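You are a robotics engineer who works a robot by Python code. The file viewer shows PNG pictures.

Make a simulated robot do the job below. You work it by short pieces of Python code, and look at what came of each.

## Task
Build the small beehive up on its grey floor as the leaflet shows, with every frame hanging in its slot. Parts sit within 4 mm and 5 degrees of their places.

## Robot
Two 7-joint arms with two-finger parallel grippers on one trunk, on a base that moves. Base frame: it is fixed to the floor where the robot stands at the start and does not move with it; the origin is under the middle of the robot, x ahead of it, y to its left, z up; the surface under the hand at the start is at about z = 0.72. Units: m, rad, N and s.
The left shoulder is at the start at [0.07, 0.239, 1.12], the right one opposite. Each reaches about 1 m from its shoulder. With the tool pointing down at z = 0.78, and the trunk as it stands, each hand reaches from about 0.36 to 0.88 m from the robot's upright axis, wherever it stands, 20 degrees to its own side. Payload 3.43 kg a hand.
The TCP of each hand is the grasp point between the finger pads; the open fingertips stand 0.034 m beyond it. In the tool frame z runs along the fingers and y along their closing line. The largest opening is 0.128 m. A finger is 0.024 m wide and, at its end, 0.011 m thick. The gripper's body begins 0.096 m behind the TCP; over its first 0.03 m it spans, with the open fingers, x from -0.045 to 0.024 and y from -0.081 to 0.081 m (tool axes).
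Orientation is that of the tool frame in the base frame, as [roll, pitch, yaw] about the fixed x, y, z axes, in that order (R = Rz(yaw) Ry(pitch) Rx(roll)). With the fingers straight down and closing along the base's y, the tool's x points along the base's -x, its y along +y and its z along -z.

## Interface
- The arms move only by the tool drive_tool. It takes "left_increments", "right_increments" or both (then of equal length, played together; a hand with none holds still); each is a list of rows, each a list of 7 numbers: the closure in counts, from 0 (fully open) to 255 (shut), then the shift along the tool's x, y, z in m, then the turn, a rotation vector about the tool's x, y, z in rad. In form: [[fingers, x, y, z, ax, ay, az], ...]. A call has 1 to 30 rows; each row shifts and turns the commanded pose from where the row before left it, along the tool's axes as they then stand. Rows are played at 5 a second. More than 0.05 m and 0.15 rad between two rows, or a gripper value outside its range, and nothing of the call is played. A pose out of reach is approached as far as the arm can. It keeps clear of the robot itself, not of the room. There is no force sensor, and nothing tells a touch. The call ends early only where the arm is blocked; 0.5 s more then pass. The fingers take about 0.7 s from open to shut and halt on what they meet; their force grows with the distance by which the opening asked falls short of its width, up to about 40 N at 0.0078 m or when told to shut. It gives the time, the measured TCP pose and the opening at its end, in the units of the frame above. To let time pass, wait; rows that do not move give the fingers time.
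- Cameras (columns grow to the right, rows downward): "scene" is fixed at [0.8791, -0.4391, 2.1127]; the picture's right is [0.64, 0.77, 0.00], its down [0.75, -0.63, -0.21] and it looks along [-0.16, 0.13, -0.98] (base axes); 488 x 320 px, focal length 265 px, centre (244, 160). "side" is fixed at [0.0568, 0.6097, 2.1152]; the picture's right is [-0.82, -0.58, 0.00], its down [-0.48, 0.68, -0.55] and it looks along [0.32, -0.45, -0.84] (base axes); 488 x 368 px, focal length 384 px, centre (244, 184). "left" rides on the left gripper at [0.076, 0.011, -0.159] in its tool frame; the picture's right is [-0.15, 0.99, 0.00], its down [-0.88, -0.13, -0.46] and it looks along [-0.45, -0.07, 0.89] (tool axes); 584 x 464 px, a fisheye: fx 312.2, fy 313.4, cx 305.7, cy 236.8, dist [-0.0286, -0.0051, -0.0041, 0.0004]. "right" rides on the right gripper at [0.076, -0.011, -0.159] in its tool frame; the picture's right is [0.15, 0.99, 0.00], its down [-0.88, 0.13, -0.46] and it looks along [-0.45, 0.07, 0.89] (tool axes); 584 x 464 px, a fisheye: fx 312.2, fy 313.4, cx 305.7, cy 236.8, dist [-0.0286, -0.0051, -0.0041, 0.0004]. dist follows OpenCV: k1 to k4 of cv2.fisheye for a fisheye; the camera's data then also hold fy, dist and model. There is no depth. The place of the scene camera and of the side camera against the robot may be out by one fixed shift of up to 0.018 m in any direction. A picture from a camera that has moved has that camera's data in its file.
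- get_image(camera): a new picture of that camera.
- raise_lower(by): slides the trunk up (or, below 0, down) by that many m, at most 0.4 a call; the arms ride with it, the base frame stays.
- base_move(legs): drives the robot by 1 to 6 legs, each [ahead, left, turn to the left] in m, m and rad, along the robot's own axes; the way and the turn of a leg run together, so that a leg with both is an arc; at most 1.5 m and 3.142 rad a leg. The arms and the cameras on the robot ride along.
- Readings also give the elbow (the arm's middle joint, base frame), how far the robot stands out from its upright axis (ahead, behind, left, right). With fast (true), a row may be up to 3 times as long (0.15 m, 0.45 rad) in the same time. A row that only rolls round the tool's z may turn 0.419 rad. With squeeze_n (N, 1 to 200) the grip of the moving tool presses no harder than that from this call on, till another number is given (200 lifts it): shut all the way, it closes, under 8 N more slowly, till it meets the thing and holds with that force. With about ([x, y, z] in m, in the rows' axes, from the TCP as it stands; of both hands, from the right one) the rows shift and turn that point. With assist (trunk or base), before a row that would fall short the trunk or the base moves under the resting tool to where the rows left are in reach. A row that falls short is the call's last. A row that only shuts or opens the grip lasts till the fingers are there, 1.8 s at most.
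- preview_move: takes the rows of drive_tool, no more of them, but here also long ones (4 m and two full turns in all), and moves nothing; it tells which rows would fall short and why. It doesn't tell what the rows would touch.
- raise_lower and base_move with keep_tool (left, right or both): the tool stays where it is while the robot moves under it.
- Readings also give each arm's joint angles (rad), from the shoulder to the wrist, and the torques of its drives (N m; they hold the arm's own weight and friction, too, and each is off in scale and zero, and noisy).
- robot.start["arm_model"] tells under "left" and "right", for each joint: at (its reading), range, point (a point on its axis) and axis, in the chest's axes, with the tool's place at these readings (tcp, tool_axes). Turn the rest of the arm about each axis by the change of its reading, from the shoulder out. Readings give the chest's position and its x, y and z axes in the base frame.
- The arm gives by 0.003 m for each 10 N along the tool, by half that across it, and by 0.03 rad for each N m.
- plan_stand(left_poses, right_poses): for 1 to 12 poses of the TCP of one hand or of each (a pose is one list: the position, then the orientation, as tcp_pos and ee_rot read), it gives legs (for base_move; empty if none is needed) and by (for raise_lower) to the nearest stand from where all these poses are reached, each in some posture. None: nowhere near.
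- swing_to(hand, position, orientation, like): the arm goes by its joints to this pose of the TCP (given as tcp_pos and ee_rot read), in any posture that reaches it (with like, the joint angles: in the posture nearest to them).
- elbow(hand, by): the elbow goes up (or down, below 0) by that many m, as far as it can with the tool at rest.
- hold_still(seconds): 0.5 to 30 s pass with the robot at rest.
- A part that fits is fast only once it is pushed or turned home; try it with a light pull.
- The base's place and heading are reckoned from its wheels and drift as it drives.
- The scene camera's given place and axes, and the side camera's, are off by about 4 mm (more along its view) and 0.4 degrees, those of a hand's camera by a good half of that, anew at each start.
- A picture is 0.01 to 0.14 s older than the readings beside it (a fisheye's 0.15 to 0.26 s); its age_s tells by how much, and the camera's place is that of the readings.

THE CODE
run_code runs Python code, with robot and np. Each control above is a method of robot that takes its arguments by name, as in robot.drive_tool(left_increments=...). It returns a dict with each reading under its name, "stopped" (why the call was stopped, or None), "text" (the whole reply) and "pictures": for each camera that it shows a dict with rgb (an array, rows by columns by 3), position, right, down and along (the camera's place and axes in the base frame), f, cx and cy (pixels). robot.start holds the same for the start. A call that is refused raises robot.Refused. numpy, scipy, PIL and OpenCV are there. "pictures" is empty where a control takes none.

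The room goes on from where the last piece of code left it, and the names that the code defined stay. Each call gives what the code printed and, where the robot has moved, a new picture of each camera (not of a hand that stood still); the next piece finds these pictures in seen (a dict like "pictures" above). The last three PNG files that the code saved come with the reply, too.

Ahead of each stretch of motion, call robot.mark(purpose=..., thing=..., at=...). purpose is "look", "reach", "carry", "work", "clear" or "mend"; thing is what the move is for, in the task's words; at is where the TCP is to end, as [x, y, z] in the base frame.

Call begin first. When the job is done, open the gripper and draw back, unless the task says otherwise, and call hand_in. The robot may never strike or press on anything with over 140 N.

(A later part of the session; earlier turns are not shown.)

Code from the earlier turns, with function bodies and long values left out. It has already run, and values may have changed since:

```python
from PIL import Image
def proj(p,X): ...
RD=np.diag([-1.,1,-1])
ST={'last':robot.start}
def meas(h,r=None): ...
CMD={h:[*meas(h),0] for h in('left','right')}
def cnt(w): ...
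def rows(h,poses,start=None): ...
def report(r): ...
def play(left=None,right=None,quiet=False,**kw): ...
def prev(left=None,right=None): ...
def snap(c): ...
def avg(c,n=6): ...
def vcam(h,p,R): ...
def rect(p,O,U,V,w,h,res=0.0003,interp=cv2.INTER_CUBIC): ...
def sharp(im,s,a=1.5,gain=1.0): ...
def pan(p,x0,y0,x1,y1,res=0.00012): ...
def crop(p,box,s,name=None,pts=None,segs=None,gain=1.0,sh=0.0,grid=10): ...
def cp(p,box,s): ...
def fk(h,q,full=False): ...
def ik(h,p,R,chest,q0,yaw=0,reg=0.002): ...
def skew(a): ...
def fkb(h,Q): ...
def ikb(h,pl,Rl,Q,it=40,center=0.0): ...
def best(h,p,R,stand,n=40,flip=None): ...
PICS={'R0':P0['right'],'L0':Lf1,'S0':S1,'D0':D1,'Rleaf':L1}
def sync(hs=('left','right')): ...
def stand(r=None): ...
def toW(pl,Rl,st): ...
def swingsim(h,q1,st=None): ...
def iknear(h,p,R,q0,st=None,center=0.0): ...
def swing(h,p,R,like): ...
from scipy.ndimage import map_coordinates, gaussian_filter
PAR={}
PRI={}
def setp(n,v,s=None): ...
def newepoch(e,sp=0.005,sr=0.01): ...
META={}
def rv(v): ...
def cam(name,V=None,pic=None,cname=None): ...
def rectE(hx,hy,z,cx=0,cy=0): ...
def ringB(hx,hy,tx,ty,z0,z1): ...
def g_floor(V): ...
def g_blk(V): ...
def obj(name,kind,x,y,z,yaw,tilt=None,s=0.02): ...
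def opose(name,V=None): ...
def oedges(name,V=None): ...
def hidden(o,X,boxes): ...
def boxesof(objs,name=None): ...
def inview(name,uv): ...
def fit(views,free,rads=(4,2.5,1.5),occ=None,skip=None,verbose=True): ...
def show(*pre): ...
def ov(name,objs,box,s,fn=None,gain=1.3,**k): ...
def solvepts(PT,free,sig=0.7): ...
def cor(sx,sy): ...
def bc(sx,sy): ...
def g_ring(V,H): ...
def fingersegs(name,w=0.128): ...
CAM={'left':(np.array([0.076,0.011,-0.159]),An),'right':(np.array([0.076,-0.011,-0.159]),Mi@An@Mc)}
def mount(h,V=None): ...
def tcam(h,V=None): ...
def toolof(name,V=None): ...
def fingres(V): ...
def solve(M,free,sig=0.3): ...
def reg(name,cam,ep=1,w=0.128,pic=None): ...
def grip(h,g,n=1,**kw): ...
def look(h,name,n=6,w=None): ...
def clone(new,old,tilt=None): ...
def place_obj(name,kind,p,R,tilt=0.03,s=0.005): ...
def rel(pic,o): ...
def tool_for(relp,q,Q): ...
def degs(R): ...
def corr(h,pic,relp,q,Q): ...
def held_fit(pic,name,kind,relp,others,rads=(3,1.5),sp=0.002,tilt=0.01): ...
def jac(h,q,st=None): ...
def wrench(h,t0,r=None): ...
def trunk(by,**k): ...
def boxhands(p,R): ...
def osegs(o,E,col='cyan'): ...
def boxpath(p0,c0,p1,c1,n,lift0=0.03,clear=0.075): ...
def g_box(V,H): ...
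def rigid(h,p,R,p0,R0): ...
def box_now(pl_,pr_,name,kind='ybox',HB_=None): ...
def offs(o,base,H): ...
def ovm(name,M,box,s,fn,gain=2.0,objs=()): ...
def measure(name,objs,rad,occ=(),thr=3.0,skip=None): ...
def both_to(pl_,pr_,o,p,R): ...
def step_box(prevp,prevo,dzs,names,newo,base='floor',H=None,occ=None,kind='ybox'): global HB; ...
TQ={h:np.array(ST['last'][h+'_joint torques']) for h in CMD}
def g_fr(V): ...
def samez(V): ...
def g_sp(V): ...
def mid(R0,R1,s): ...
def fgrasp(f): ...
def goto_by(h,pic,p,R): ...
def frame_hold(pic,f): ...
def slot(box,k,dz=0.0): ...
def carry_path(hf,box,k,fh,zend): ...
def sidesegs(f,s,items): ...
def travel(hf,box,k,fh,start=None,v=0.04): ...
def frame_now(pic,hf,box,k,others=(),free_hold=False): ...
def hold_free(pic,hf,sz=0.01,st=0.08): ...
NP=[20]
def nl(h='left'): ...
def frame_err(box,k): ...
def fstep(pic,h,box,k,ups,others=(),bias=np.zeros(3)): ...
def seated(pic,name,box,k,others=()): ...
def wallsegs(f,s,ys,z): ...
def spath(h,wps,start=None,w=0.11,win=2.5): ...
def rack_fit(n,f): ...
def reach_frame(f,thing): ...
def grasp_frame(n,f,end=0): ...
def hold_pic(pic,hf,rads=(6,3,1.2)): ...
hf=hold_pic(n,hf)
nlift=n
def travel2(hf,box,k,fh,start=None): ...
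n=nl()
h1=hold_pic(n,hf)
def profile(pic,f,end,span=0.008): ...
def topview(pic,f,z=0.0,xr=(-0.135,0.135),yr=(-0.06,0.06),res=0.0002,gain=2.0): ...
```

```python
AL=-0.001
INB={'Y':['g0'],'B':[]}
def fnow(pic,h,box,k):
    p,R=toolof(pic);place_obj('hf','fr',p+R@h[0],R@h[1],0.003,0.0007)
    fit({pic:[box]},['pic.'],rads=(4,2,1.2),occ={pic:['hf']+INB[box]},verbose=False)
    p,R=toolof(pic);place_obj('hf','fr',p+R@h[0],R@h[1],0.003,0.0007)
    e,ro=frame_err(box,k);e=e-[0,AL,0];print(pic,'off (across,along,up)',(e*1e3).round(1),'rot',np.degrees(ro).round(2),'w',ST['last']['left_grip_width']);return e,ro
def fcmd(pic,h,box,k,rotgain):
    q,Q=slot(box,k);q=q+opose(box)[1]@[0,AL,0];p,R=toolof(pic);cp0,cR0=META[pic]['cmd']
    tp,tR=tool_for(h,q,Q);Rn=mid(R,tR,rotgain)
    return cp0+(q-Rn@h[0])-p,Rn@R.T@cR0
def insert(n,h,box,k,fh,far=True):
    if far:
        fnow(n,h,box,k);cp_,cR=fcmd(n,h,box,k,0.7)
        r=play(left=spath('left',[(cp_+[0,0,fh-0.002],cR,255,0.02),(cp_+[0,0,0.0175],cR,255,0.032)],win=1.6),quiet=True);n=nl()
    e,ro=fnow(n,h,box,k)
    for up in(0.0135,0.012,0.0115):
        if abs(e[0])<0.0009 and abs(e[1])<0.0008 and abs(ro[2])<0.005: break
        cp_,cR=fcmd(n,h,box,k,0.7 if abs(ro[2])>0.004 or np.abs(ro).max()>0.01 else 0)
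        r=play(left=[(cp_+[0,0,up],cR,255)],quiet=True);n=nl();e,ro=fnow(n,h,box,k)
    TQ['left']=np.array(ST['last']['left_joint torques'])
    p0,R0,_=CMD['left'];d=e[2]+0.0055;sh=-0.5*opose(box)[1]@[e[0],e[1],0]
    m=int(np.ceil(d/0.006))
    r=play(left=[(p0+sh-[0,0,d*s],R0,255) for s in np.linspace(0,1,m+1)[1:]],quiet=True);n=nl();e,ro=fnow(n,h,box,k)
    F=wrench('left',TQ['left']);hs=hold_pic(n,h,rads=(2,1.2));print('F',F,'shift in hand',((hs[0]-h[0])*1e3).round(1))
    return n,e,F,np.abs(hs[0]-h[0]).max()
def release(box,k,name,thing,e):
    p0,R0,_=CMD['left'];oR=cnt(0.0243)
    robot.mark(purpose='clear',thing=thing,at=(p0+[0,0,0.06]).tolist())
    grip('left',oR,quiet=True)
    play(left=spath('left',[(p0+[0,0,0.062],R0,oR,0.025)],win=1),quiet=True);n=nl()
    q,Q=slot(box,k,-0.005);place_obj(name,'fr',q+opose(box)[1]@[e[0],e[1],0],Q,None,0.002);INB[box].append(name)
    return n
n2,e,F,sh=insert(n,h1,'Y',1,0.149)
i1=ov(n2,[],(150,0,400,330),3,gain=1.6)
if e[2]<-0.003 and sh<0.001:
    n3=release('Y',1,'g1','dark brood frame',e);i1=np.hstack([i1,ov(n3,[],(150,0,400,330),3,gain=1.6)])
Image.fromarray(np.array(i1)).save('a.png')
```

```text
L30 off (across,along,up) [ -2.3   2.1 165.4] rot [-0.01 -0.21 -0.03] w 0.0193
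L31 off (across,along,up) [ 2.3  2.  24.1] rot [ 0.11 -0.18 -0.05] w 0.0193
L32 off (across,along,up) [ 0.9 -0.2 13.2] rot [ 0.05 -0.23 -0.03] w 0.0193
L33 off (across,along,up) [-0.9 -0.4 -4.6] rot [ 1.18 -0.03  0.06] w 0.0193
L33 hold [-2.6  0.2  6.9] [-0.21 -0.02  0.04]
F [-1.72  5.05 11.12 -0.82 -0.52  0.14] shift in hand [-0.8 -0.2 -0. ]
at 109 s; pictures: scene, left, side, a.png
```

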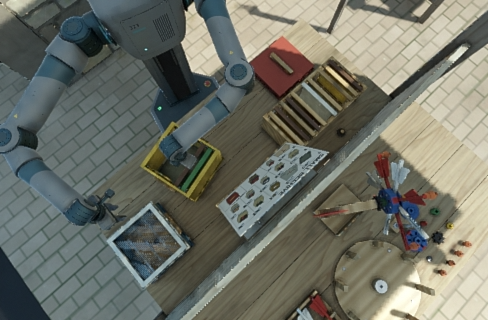

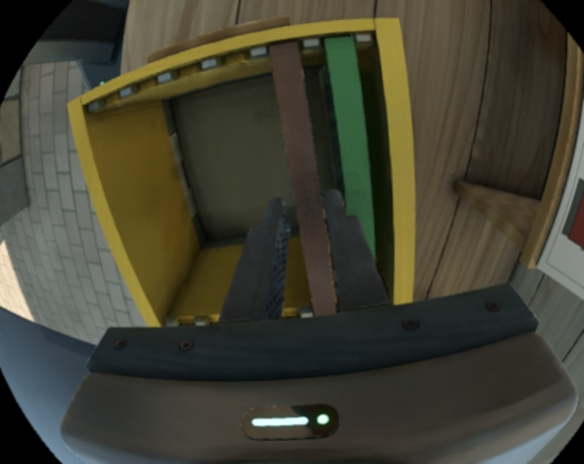

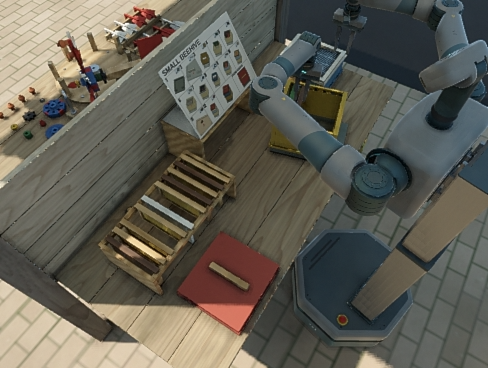

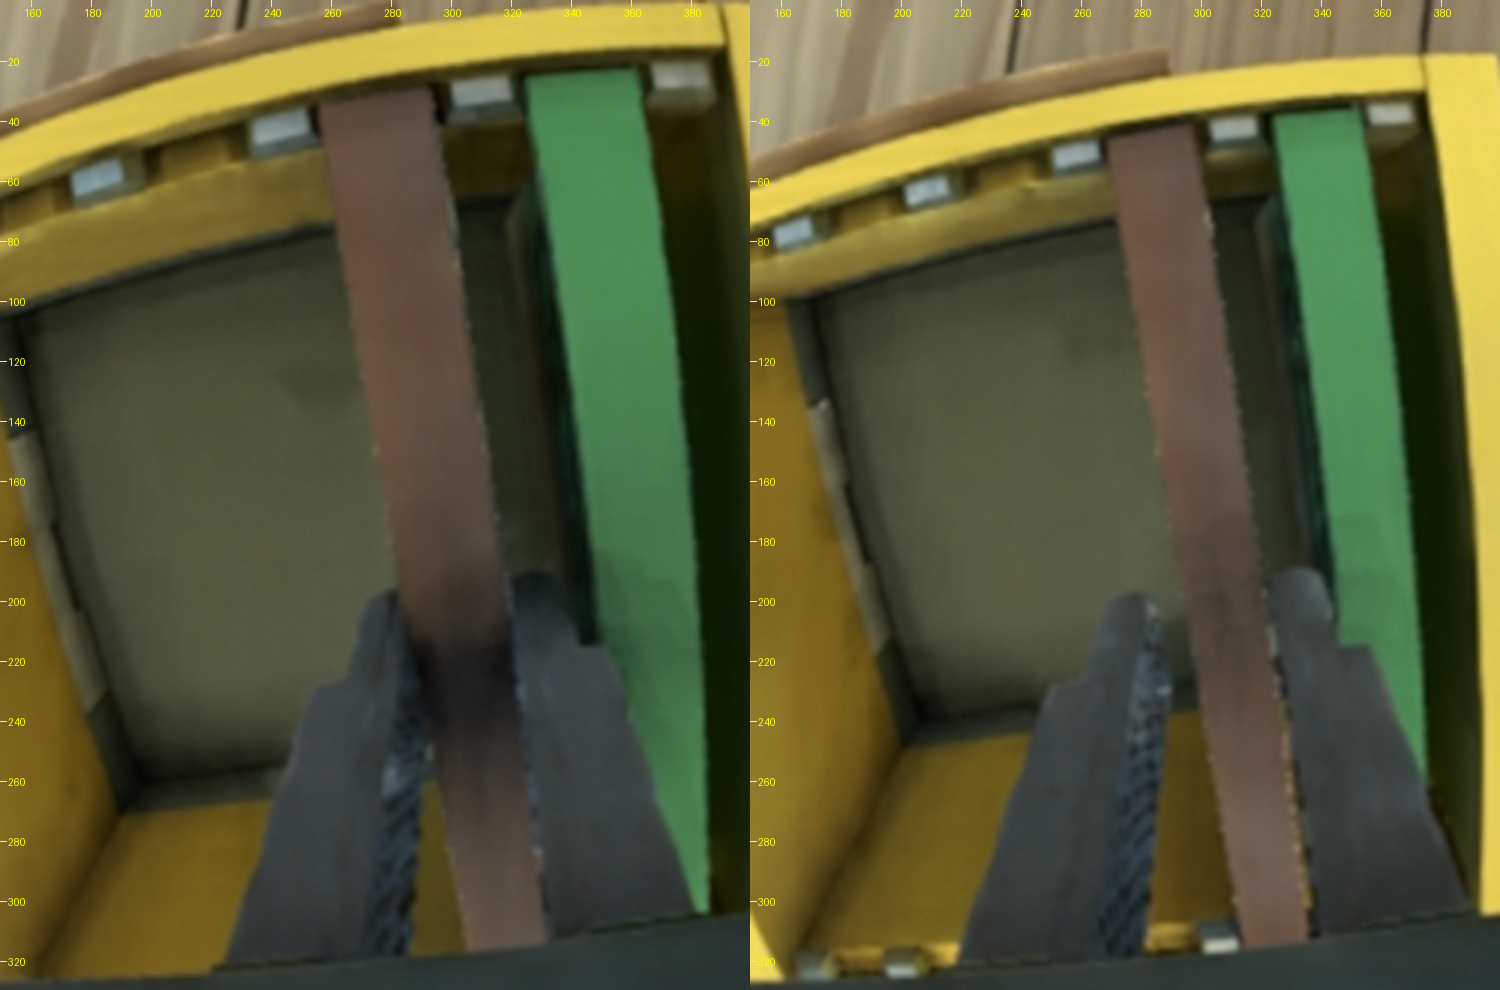

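```python
for k in('L27','L28','L29','L30','L31','L32','L33','L34'):
    c,m=META[k]['cmd'],META[k]['meas'];p,R=toolof(k);raw=PICS[k]['position']-META[k]['cmd'][1]@CAM['left'][0]
    print(k,'cmd',c[0],'meas-cmd',((m[0]-c[0])*1e3).round(1),'camread-cmd',((raw-c[0])*1e3).round(1),'fit-cmd',((p-c[0])*1e3).round(1),degs(R@c[1].T),PICS[k]['age_s'])
crop(avg('scene',6),(130,100,240,210),10,'b.png',gain=1.5)
```

```text
L27 cmd [0.6761 0.1789 0.9288] meas-cmd [-0.7  0.5  0.1] camread-cmd [-1.  -0.7  0.8] fit-cmd [0.2 1.1 1.7] [ 0.18 -0.11 -0.13] 0.23
L28 cmd [0.6751 0.1781 0.8871] meas-cmd [-0.9  1.   0.1] camread-cmd [-2.3 -1.7  0.3] fit-cmd [-0.9 -0.4  1.7] [-0.08 -0.06 -0.1 ] 0.228
L29 cmd [0.6751 0.1781 1.075 ] meas-cmd [-1.6  0.7  0.3] camread-cmd [-1.3 -0.2  1.5] fit-cmd [-2.2 -0.5 -0.8] [ 0.02  0.07 -0.1 ] 0.243
L30 cmd [ 0.5381 -0.4774  1.1051] meas-cmd [-1.5  1.  -1.3] camread-cmd [-1.8  1.8 -0.4] fit-cmd [-2.4  0.3 -1.6] [ 0.05 -0.2  -0.01] 0.238
L31 cmd [ 0.5409 -0.4787  0.9572] meas-cmd [-1.5  1.3 -0.2] camread-cmd [-1.7  1.9  1.3] fit-cmd [-0.8  2.9  5. ] [ 0.2  -0.28 -0.05] 0.237
L32 cmd [ 0.5393 -0.4813  0.9466] meas-cmd [1.9 1.3 1. ] camread-cmd [-0.2  1.1  1.1] fit-cmd [0.1 3.  4.7] [ 0.15 -0.34 -0.03] 0.253
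L33 cmd [ 0.5388 -0.4813  0.9279] meas-cmd [0.6 2.7 5. ] camread-cmd [ 1.4 -1.6  7.5] fit-cmd [-1.   2.1  5.6] [1.17 0.19 0.06] 0.235
L34 cmd [ 0.5388 -0.4813  0.9899] meas-cmd [-0.1  1.  -1. ] camread-cmd [-1.2  0.9  0.3] fit-cmd [-0.4  1.   0.3] [ 0.03 -0.22  0.15] 0.234
at 109 s; pictures: b.png
```

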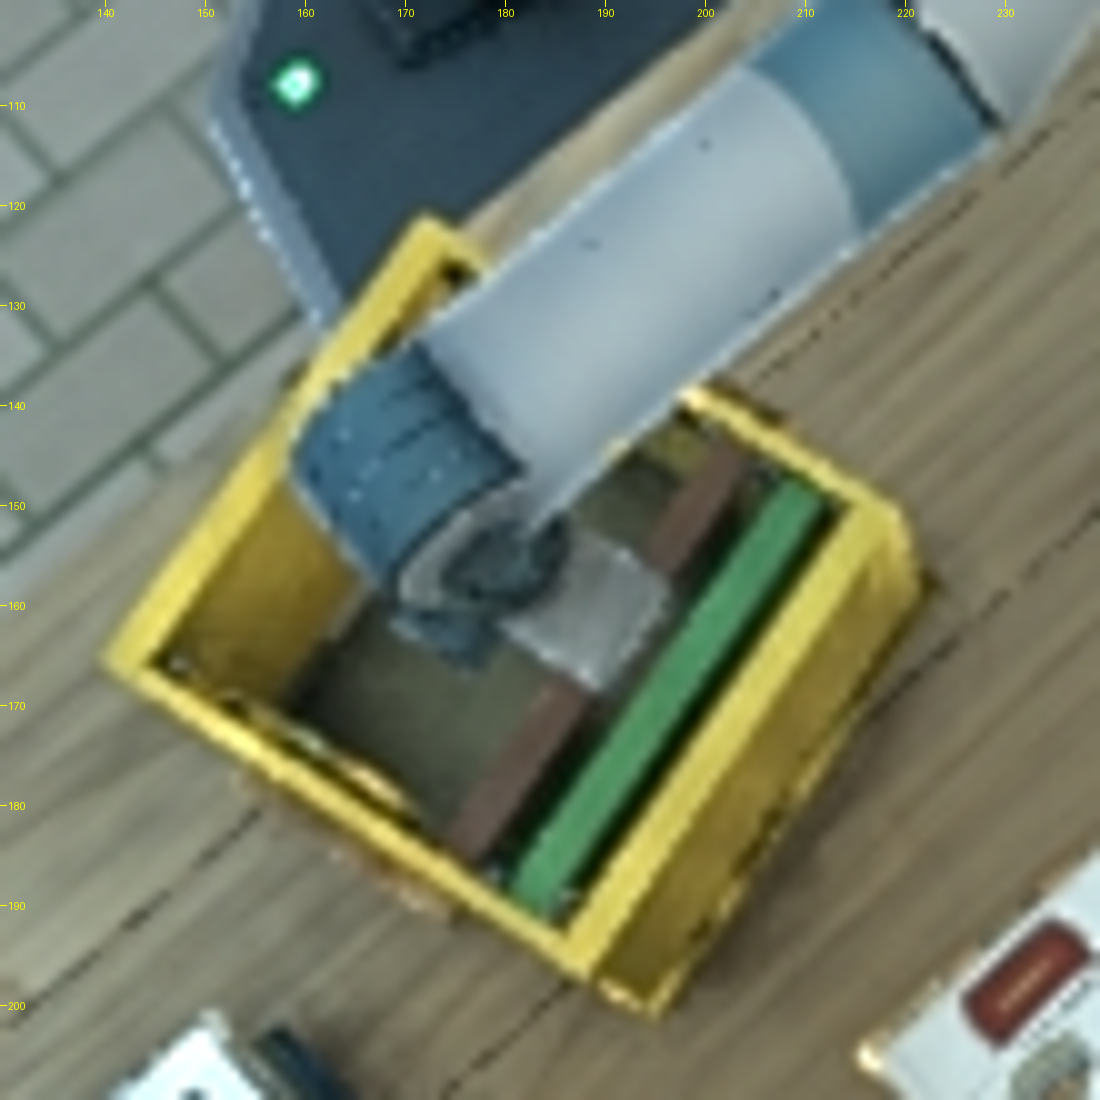

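```python
p,R=toolof('L32');place_obj('hf','fr',p+R@h1[0],R@h1[1],0.003,0.0007)
M=measure('L32',['Y'],1.5,['hf','g0'])
c=cam('L32');E=oedges('Y')
for m in M:
    X=E[m[2],0]+m[3][:,None]*(E[m[2],1]-E[m[2],0]);rr=((proj(c,X)-m[4])*m[5]).sum(1);print(m[2],len(rr),np.median(rr).round(2),rr.std().round(2))
ovm('L32',M,(0,0,450,340),3.4,'a.png',gain=1.5,objs=['Y'])
```

```text
1 56 0.27 0.16
2 80 0.09 0.17
3 62 0.38 0.17
5 45 -0.18 0.22
6 70 -0.25 0.26
7 64 -0.08 0.13
10 45 0.32 0.27
11 66 -0.03 0.16
at 109 s; pictures: a.png
```

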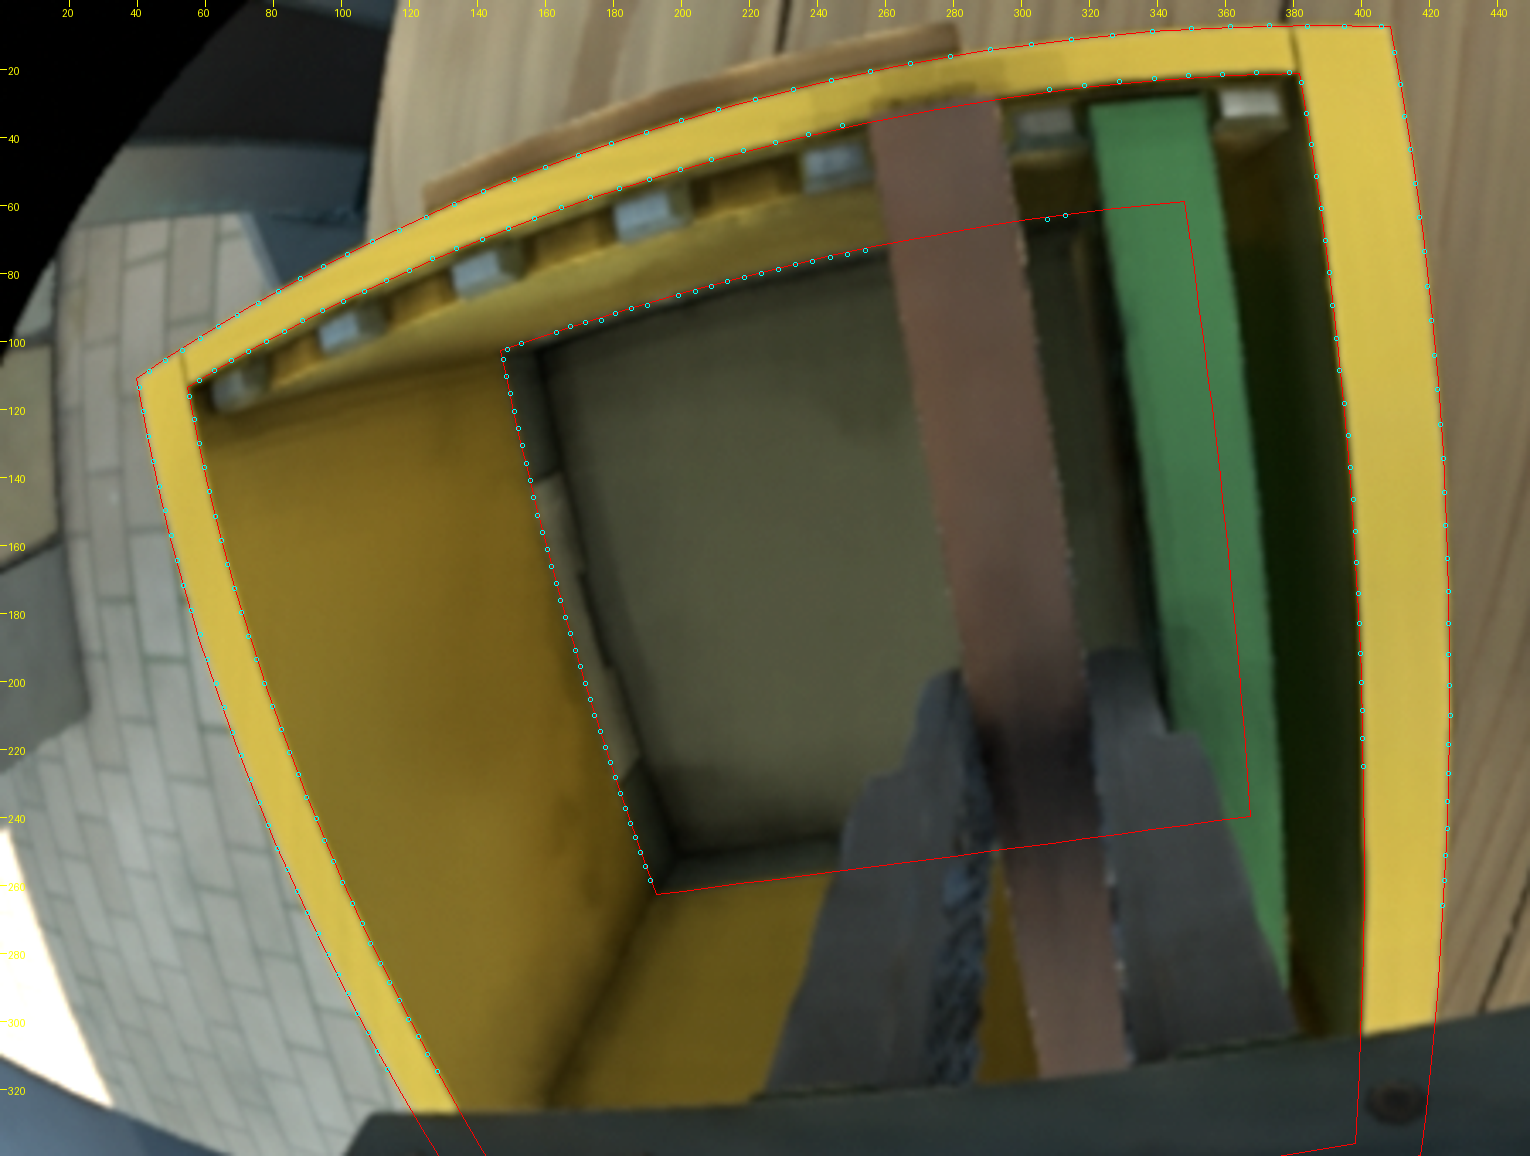

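```python
n=nl();fit({n:['Y']},['pic.'],rads=(4,2,1.2),occ={n:INB['Y']},verbose=False)
fit({'L34':['Y']},['pic.'],rads=(4,2,1.2),occ={'L34':INB['Y']},verbose=False)
for k in('L20','L21','L22','L23','L24','L25','L26','L34',n):
    c,m=META[k]['cmd'],META[k]['meas'];p,R=toolof(k)
    print(k,'meas-cmd',((m[0]-c[0])*1e3).round(1),'fit-meas',((p-m[0])*1e3).round(1),PICS[k]['position'])
print(np.abs(PICS[n]['rgb'].astype(float)-PICS['L34']['rgb']).mean())
```

```text
L20 meas-cmd [-1.7 -0.3  0. ] fit-meas [-0.2  1.5  2.5] [ 0.559  -0.3911  1.1192]
L21 meas-cmd [-0.9  2.2  0.8] fit-meas [-1.4 -0.2  1.4] [ 0.5615 -0.3912  1.112 ]
L22 meas-cmd [-1.3 -0.  -0.3] fit-meas [-0.5  2.7  0.6] [ 0.564  -0.3956  1.1118]
L23 meas-cmd [ 0.2  0.3 -1.3] fit-meas [-1.2  1.   3.4] [ 0.5638 -0.3962  1.106 ]
L24 meas-cmd [0.2 0.8 0.2] fit-meas [-1.4  0.3  2.5] [ 0.5627 -0.3974  1.0978]
L25 meas-cmd [ 0.2 -0.4  2.1] fit-meas [-1.3  0.4  1.1] [ 0.563  -0.396   1.0973]
L26 meas-cmd [ 1.   0.7 -0.2] fit-meas [-1.3 -0.1 -2.7] [ 0.5638 -0.3969  1.1505]
L34 meas-cmd [-0.1  1.  -1. ] fit-meas [-2.   0.6 -4.7] [ 0.5262 -0.4044  1.1491]
L35 meas-cmd [-0.1  1.  -1. ] fit-meas [-2.   0.6 -4.7] [ 0.5262 -0.4044  1.1491]
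1.0840062096520233
at 109 s; pictures: none, as the robot has not moved
```

```python
def nl(h='left',settle=False,zfree=True):
    if settle: ST['last']=robot.hold_still(seconds=0.5)
    NP[0]+=1;n=look(h,('L' if h=='left' else 'R')+str(NP[0]))
    if not settle: PRI[f'pic.{n}.2']=(0,0.003);META[n]['stale']=True
    return n
def tool_est(n):
    p,R=toolof(n)
    if META[n].get('stale'): p=np.r_[p[:2],0.5*(META[n]['meas'][0][2]+META[n]['cmd'][0][2])]
    return p,R
def goto_by(h,pic,p,R):
    a,A=tool_est(pic);cp_,cR=META[pic]['cmd'];return cp_+(p-a),R@A.T@cR
def fcmd(pic,h,box,k,rotgain):
    q,Q=slot(box,k);q=q+opose(box)[1]@[0,AL,0];p,R=tool_est(pic);cp0,cR0=META[pic]['cmd']
    tp,tR=tool_for(h,q,Q);Rn=mid(R,tR,rotgain)
    return cp0+(q-Rn@h[0])-p,Rn@R.T@cR0
def carry_frame(hf,box,k,fh,thing):
    p0,R0,_=CMD['left'];q,Q=slot(box,k);tp,tR=tool_for(hf,q,Q)
    zc=p0[2]+fh+0.078;st0=(np.r_[p0[:2],zc],R0,255)
    for sc_ in(1,1.05,1.1,1.15,1.2):
        w=[(st0[0],R0,255,0.033*sc_)]+[(p,R,g,v*sc_) for p,R,g,v in travel2(hf,box,k,fh,st0)]
        pl=spath('left',w,win=3,w=0.11*sc_)
        if len(pl)<=30: break
    robot.mark(purpose='carry',thing=thing,at=tp.tolist())
    r=play(left=pl,quiet=True);print('rows',len(pl),'width',r['left_grip_width'],'stopped',r['stopped'])
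    n=nl();return n,hold_pic(n,hf)
def insert(n,h,box,k,fh):
    fnow(n,h,box,k);cp_,cR=fcmd(n,h,box,k,0.6)
    c0=CMD['left'][0];cp_[:2]=c0[:2]+0.7*(cp_[:2]-c0[:2])
    r=play(left=spath('left',[(cp_+[0,0,fh-0.002],cR,255,0.02),(cp_+[0,0,0.017],cR,255,0.032)],win=2),quiet=True);n=nl(settle=True)
    e,ro=fnow(n,h,box,k)
    for up in(0.0135,0.012,0.0115):
        if abs(e[0])<0.0011 and abs(e[1])<0.001 and abs(ro[2])<0.005: break
        cp_,cR=fcmd(n,h,box,k,0.7 if abs(ro[2])>0.004 or np.abs(ro).max()>0.01 else 0)
        r=play(left=[(cp_+[0,0,up],cR,255)],quiet=True);n=nl(settle=True);e,ro=fnow(n,h,box,k)
    TQ['left']=np.array(ST['last']['left_joint torques'])
    p0,R0,_=CMD['left'];d=e[2]+0.0055;sh=-0.6*opose(box)[1]@[e[0],e[1],0]
    m=int(np.ceil(d/0.006))
    r=play(left=[(p0+sh-[0,0,d*s],R0,255) for s in np.linspace(0,1,m+1)[1:]],quiet=True);n=nl(settle=True);e,ro=fnow(n,h,box,k)
    F=wrench('left',TQ['left']);hs=hold_pic(n,h,rads=(2,1.2));print('F',F,'shift in hand',((hs[0]-h[0])*1e3).round(1))
    return n,e,F,np.abs(hs[0]-h[0]).max()
def do_frame(f,box,k,fh,name,thing,end=0):
    n=reach_frame(f,thing);out=grasp_frame(n,f,end)
    if out is None: print('grasp blocked');return
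    ng,hf=out
    if not 0.0175<ST['last']['left_grip_width']<0.0205: print('odd width');return
    n,h1=carry_frame(hf,box,k,fh,thing);LAST.update(n=n,h=h1,hf=hf,ng=ng)
    ims=[ov(n,[],(130,0,430,330),2.2,gain=1.6)]
    if ST['last']['left_grip_width']>0.017 and abs(h1[0][0]-hf[0][0])<0.004:
        n2,e,F,sh=insert(n,h1,box,k,fh);ims.append(ov(n2,[],(130,0,430,330),2.2,gain=1.6));LAST.update(n=n2,e=e)
        if e[2]<-0.003 and sh<0.0013: release(box,k,name,thing,e)
        else: print('NOT RELEASED')
    else: print('NOT INSERTED')
    Image.fromarray(np.hstack(ims)).save('a.png')
LAST={}
do_frame('f3','Y',2,0.149,'g2','dark brood frame')
```

```text
L36 f3 moved [-0.2  0.5  0. ] yaw 2.52
corr [  2.8  -2.2 -39.1] [ 0.04 -0.06 -0.04]
down F [ 2.58 -1.82 -0.56  0.48  0.64  0.03] z err -0.4
width 0.0191
hold [1.9 0.5 8.2] [-0.03 -0.14  0.19]
rows 28 width 0.0191 stopped None
L38 hold [0.  0.5 8.3] [-0.03 -0.14  0.27]
L38 off (across,along,up) [ -3.4  -0.6 165.6] rot [ 0.07 -0.21 -0.05] w 0.0191
L39 off (across,along,up) [-0.4  1.9 20.2] rot [ 0.12 -0.23 -0.06] w 0.0191
L40 off (across,along,up) [ 0.4  0.5 14.5] rot [ 1.09 -0.16  0.04] w 0.0191
L41 off (across,along,up) [-0.3 -1.8  2.5] rot [-0.7  -0.15 -0.16] w 0.0191
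L41 hold [0.1 0.4 8.5] [-0.03 -0.14  0.18]
F [ 0.42 -0.39 19.21 -0.4  -0.03 -0.13] shift in hand [ 0.1 -0.1  0.1]
NOT RELEASED
at 127 s; pictures: scene, left, side, a.png
```

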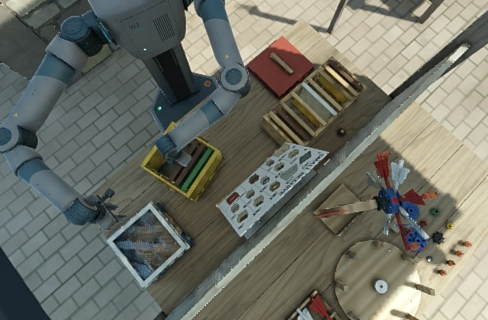

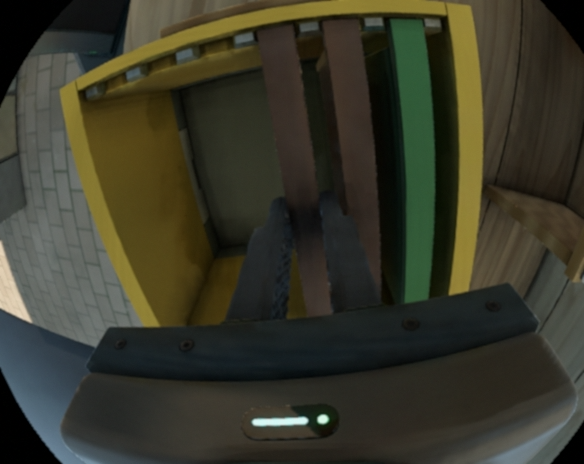

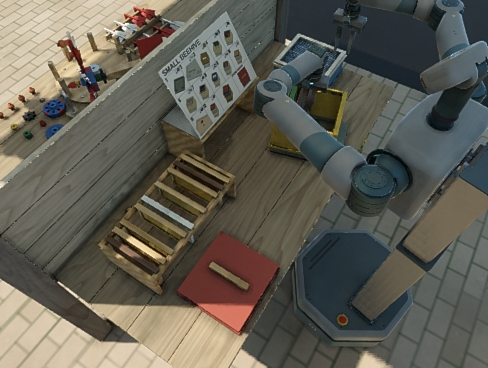

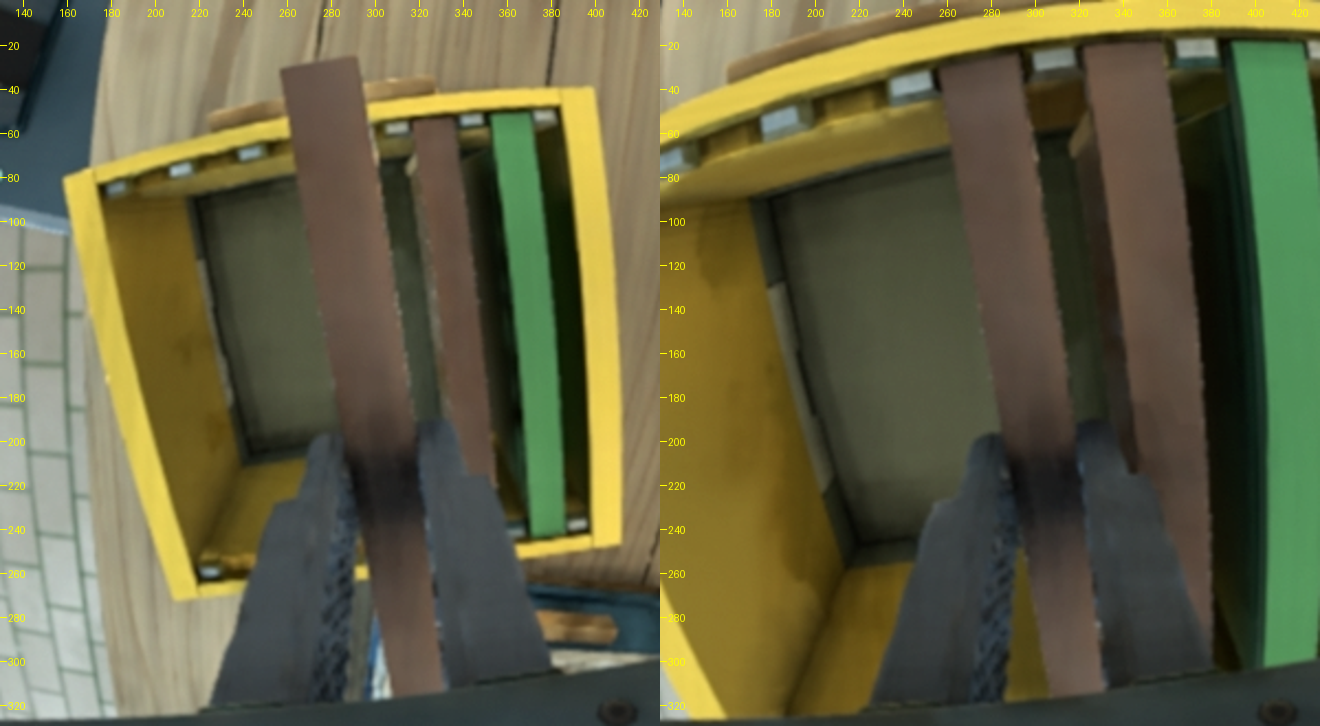

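```python
for k in('L38','L39','L40','L41'):
    c,m=META[k]['cmd'],META[k]['meas'];p,R=toolof(k)
    print(k,'cmd',c[0],degs(c[1]@slot('Y',2)[1].T@RD.T) if 0 else '','meas-cmd',((m[0]-c[0])*1e3).round(1),degs(m[1]@c[1].T),'fit-cmd',((p-c[0])*1e3).round(1),degs(R@c[1].T),'cmd tilt',c[1][:,2])
print(ST['last']['left_joint torques'],TQ['left'])
Image.fromarray(np.vstack([crop(PICS[k],(190,0,400,70),7,gain=1.7,sh=0.5,grid=10) for k in('L39','L40','L41')])).save('a.png')
crop(avg('scene',8),(130,100,240,210),10,'b.png',gain=1.5)
crop(avg('side',8),(260,50,360,170),10,'c.png',gain=1.7)
```

```text
L38 cmd [ 0.5049 -0.4919  1.1064]  meas-cmd [-3.1 -0.6 -2.8] [ 0.05 -0.23  0.05] fit-cmd [-3.4 -0.8 -1.3] [ 0.13 -0.18  0.03] cmd tilt [-0.0012  0.0022 -1.    ]
L39 cmd [ 0.5071 -0.4908  0.9579]  meas-cmd [-1.6  0.7  1.6] [ 0.13 -0.34  0.02] fit-cmd [-3.5  1.4  1.8] [ 0.27 -0.29 -0.01] cmd tilt [-0.003   0.0008 -1.    ]
L40 cmd [ 0.5081 -0.4925  0.9512]  meas-cmd [-1.4  2.4  2.8] [1.09 0.04 0.14] fit-cmd [-3.2  1.8  2.8] [1.16 0.07 0.09] cmd tilt [-0.0031  0.0008 -1.    ]
L41 cmd [ 0.508  -0.4929  0.9312]  meas-cmd [-1.5 -1.  11.2] [-0.66 -0.53 -0.15] fit-cmd [-3.1  0.1 10.8] [-0.55 -0.46 -0.11] cmd tilt [-0.0031  0.0008 -1.    ]
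[14.83, -0.43, 3.12, -0.23, -0.03, 0.42, -0.24] [24.56 -0.88 10.32 -0.35 -0.26  0.96 -0.37]
at 127 s; pictures: a.png, b.png, c.png
```

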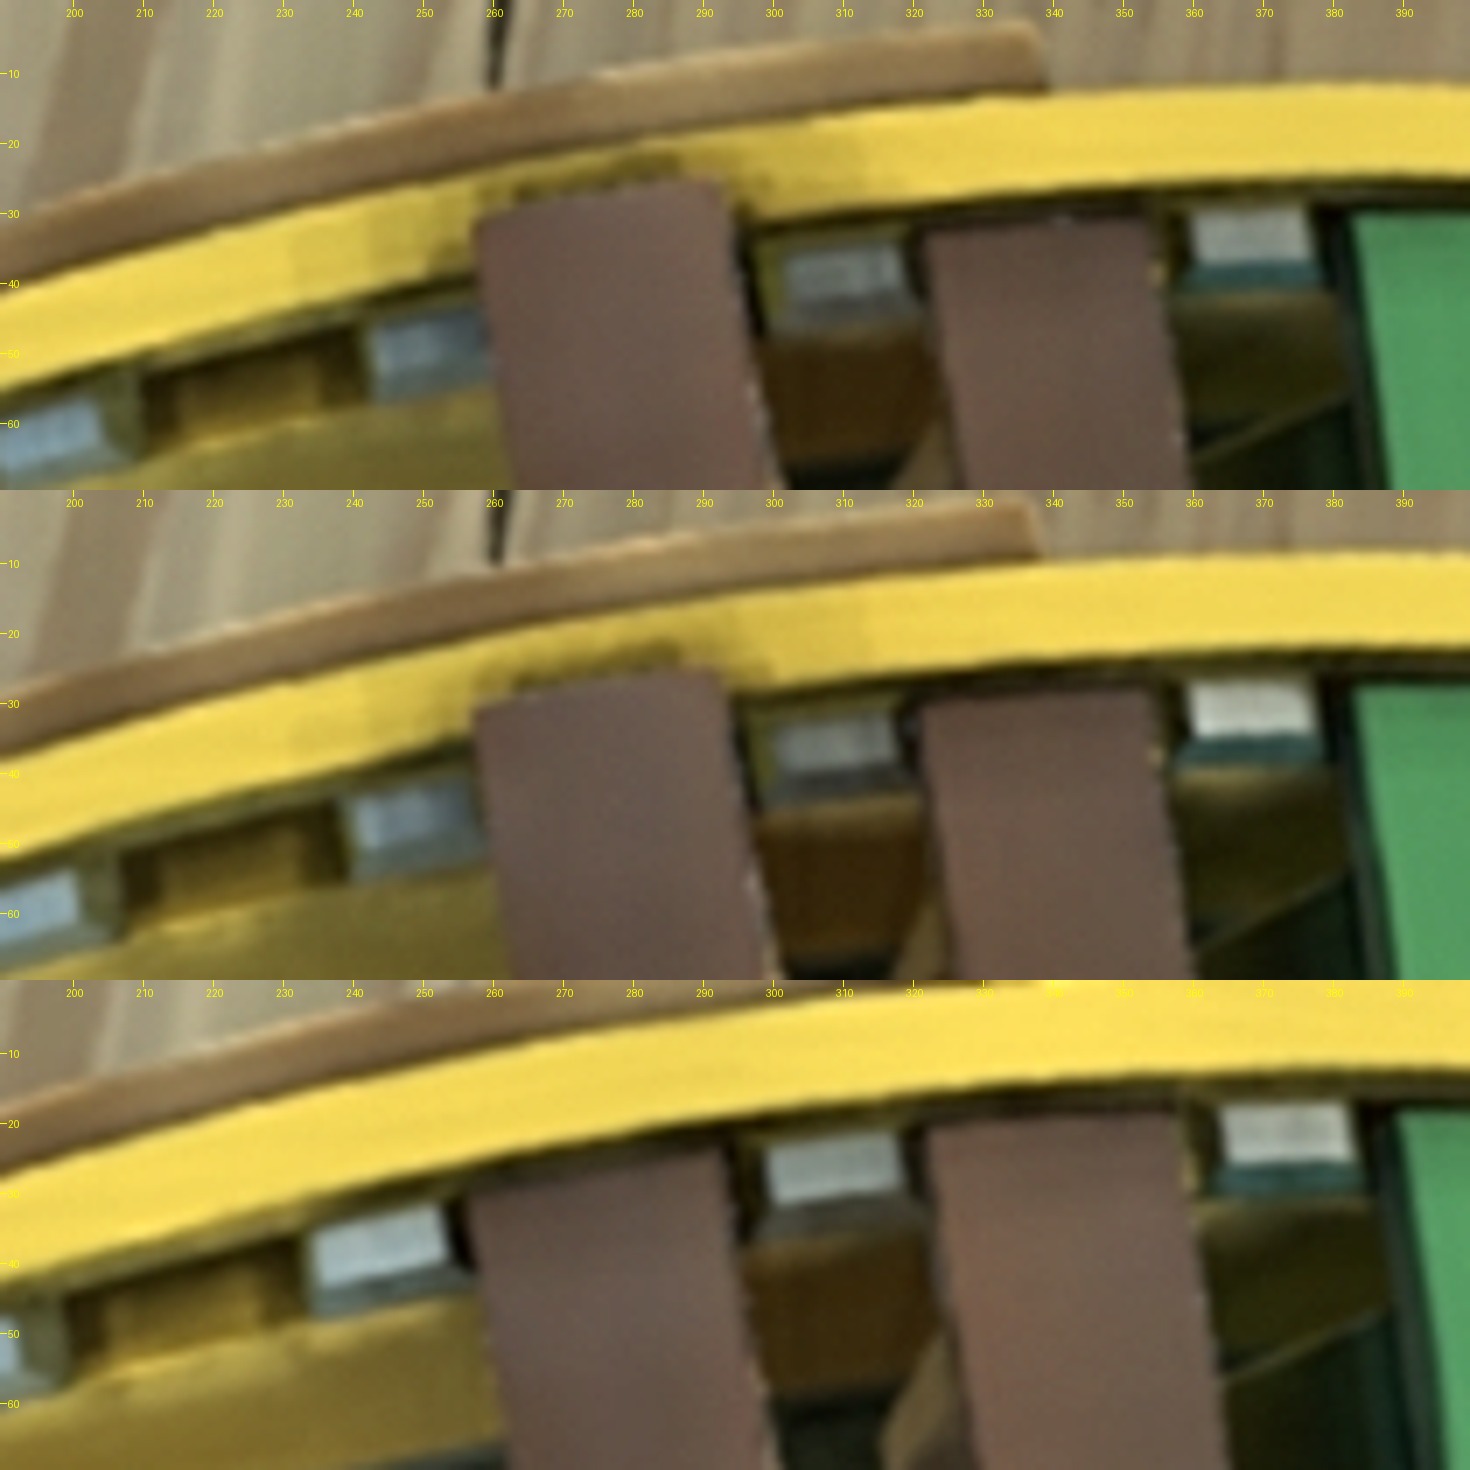

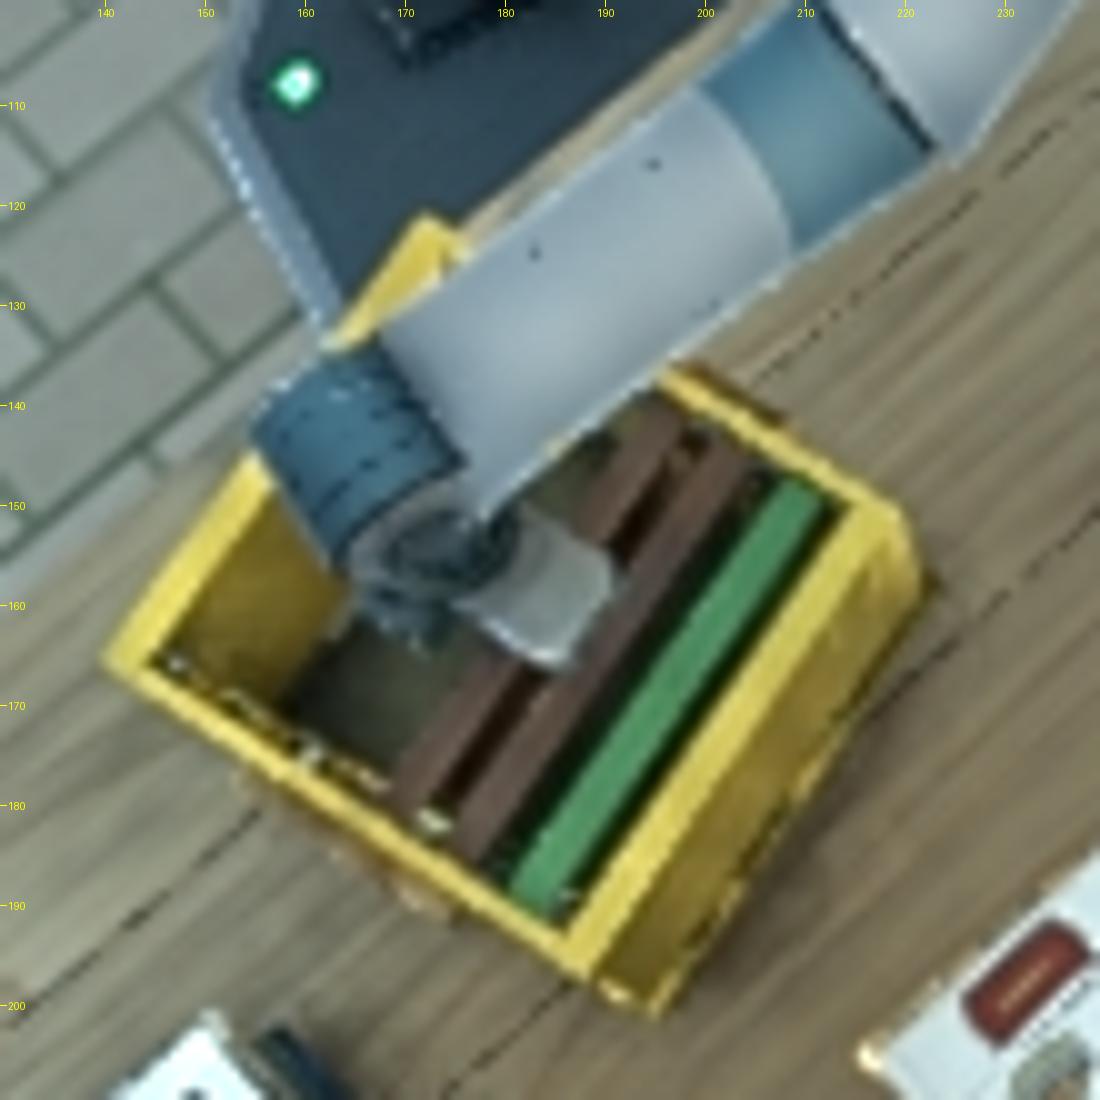

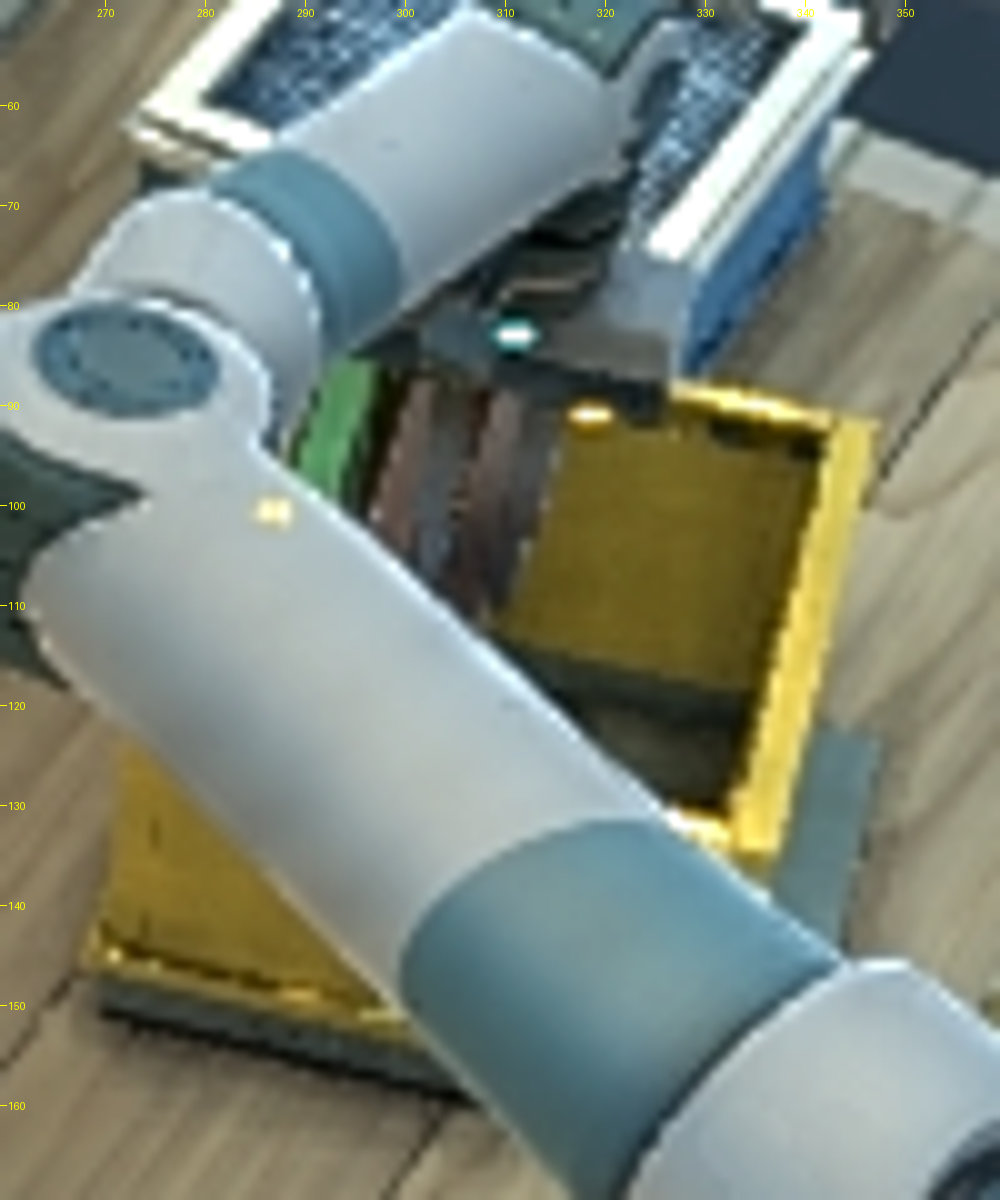

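```python
import inspect
print(CMD['left'], meas('left'))
print(LAST)
```

```text
[array([ 0.508 , -0.4929,  0.9312]), array([[-0.3067,  0.9517, -0.0031],
       [ 0.9518,  0.3068,  0.0008],
       [ 0.0017, -0.0026, -1.    ]]), 255] (array([ 0.5065, -0.4939,  0.9424]), array([[-0.3043,  0.9526,  0.0061],
       [ 0.9525,  0.3043, -0.0106],
       [-0.012 ,  0.0026, -0.9999]]))
{'n': 'L41', 'h': (array([0.    , 0.0005, 0.0083]), array([[-0.9999, -0.0046,  0.0025],
       [-0.0047,  1.    , -0.0005],
       [-0.0024, -0.0005, -1.    ]])), 'hf': (array([0.0019, 0.0005, 0.0082]), array([[-0.9999, -0.0033,  0.0024],
       [-0.0033,  1.    , -0.0004],
       [-0.0025, -0.0005, -1.    ]])), 'ng': 'L37', 'e': array([-0.0003, -0.0018,  0.0025])}
at 127 s; pictures: none, as the robot has not moved
```

```python
a=ov('L41',[],(130,0,480,400),2.4,'a.png',gain=1.6)
b=ov('L38',[],(130,0,480,400),2.4,'b.png',gain=1.6)
s=avg('scene',8);crop(s,(150,40,270,160),7,'c.png',gain=1.3,grid=20)
for n in ['L37','L38','L39','L40','L41']: print(n,META[n]['cmd'][0],META[n]['meas'][0])
```

```text
L37 [0.6824 0.0998 0.8899] [0.6815 0.0989 0.8895]
L38 [ 0.5049 -0.4919  1.1064] [ 0.5018 -0.4925  1.1036]
L39 [ 0.5071 -0.4908  0.9579] [ 0.5055 -0.4901  0.9595]
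L40 [ 0.5081 -0.4925  0.9512] [ 0.5067 -0.4901  0.954 ]
L41 [ 0.508  -0.4929  0.9312] [ 0.5065 -0.4939  0.9424]
at 127 s; pictures: a.png, b.png, c.png
```

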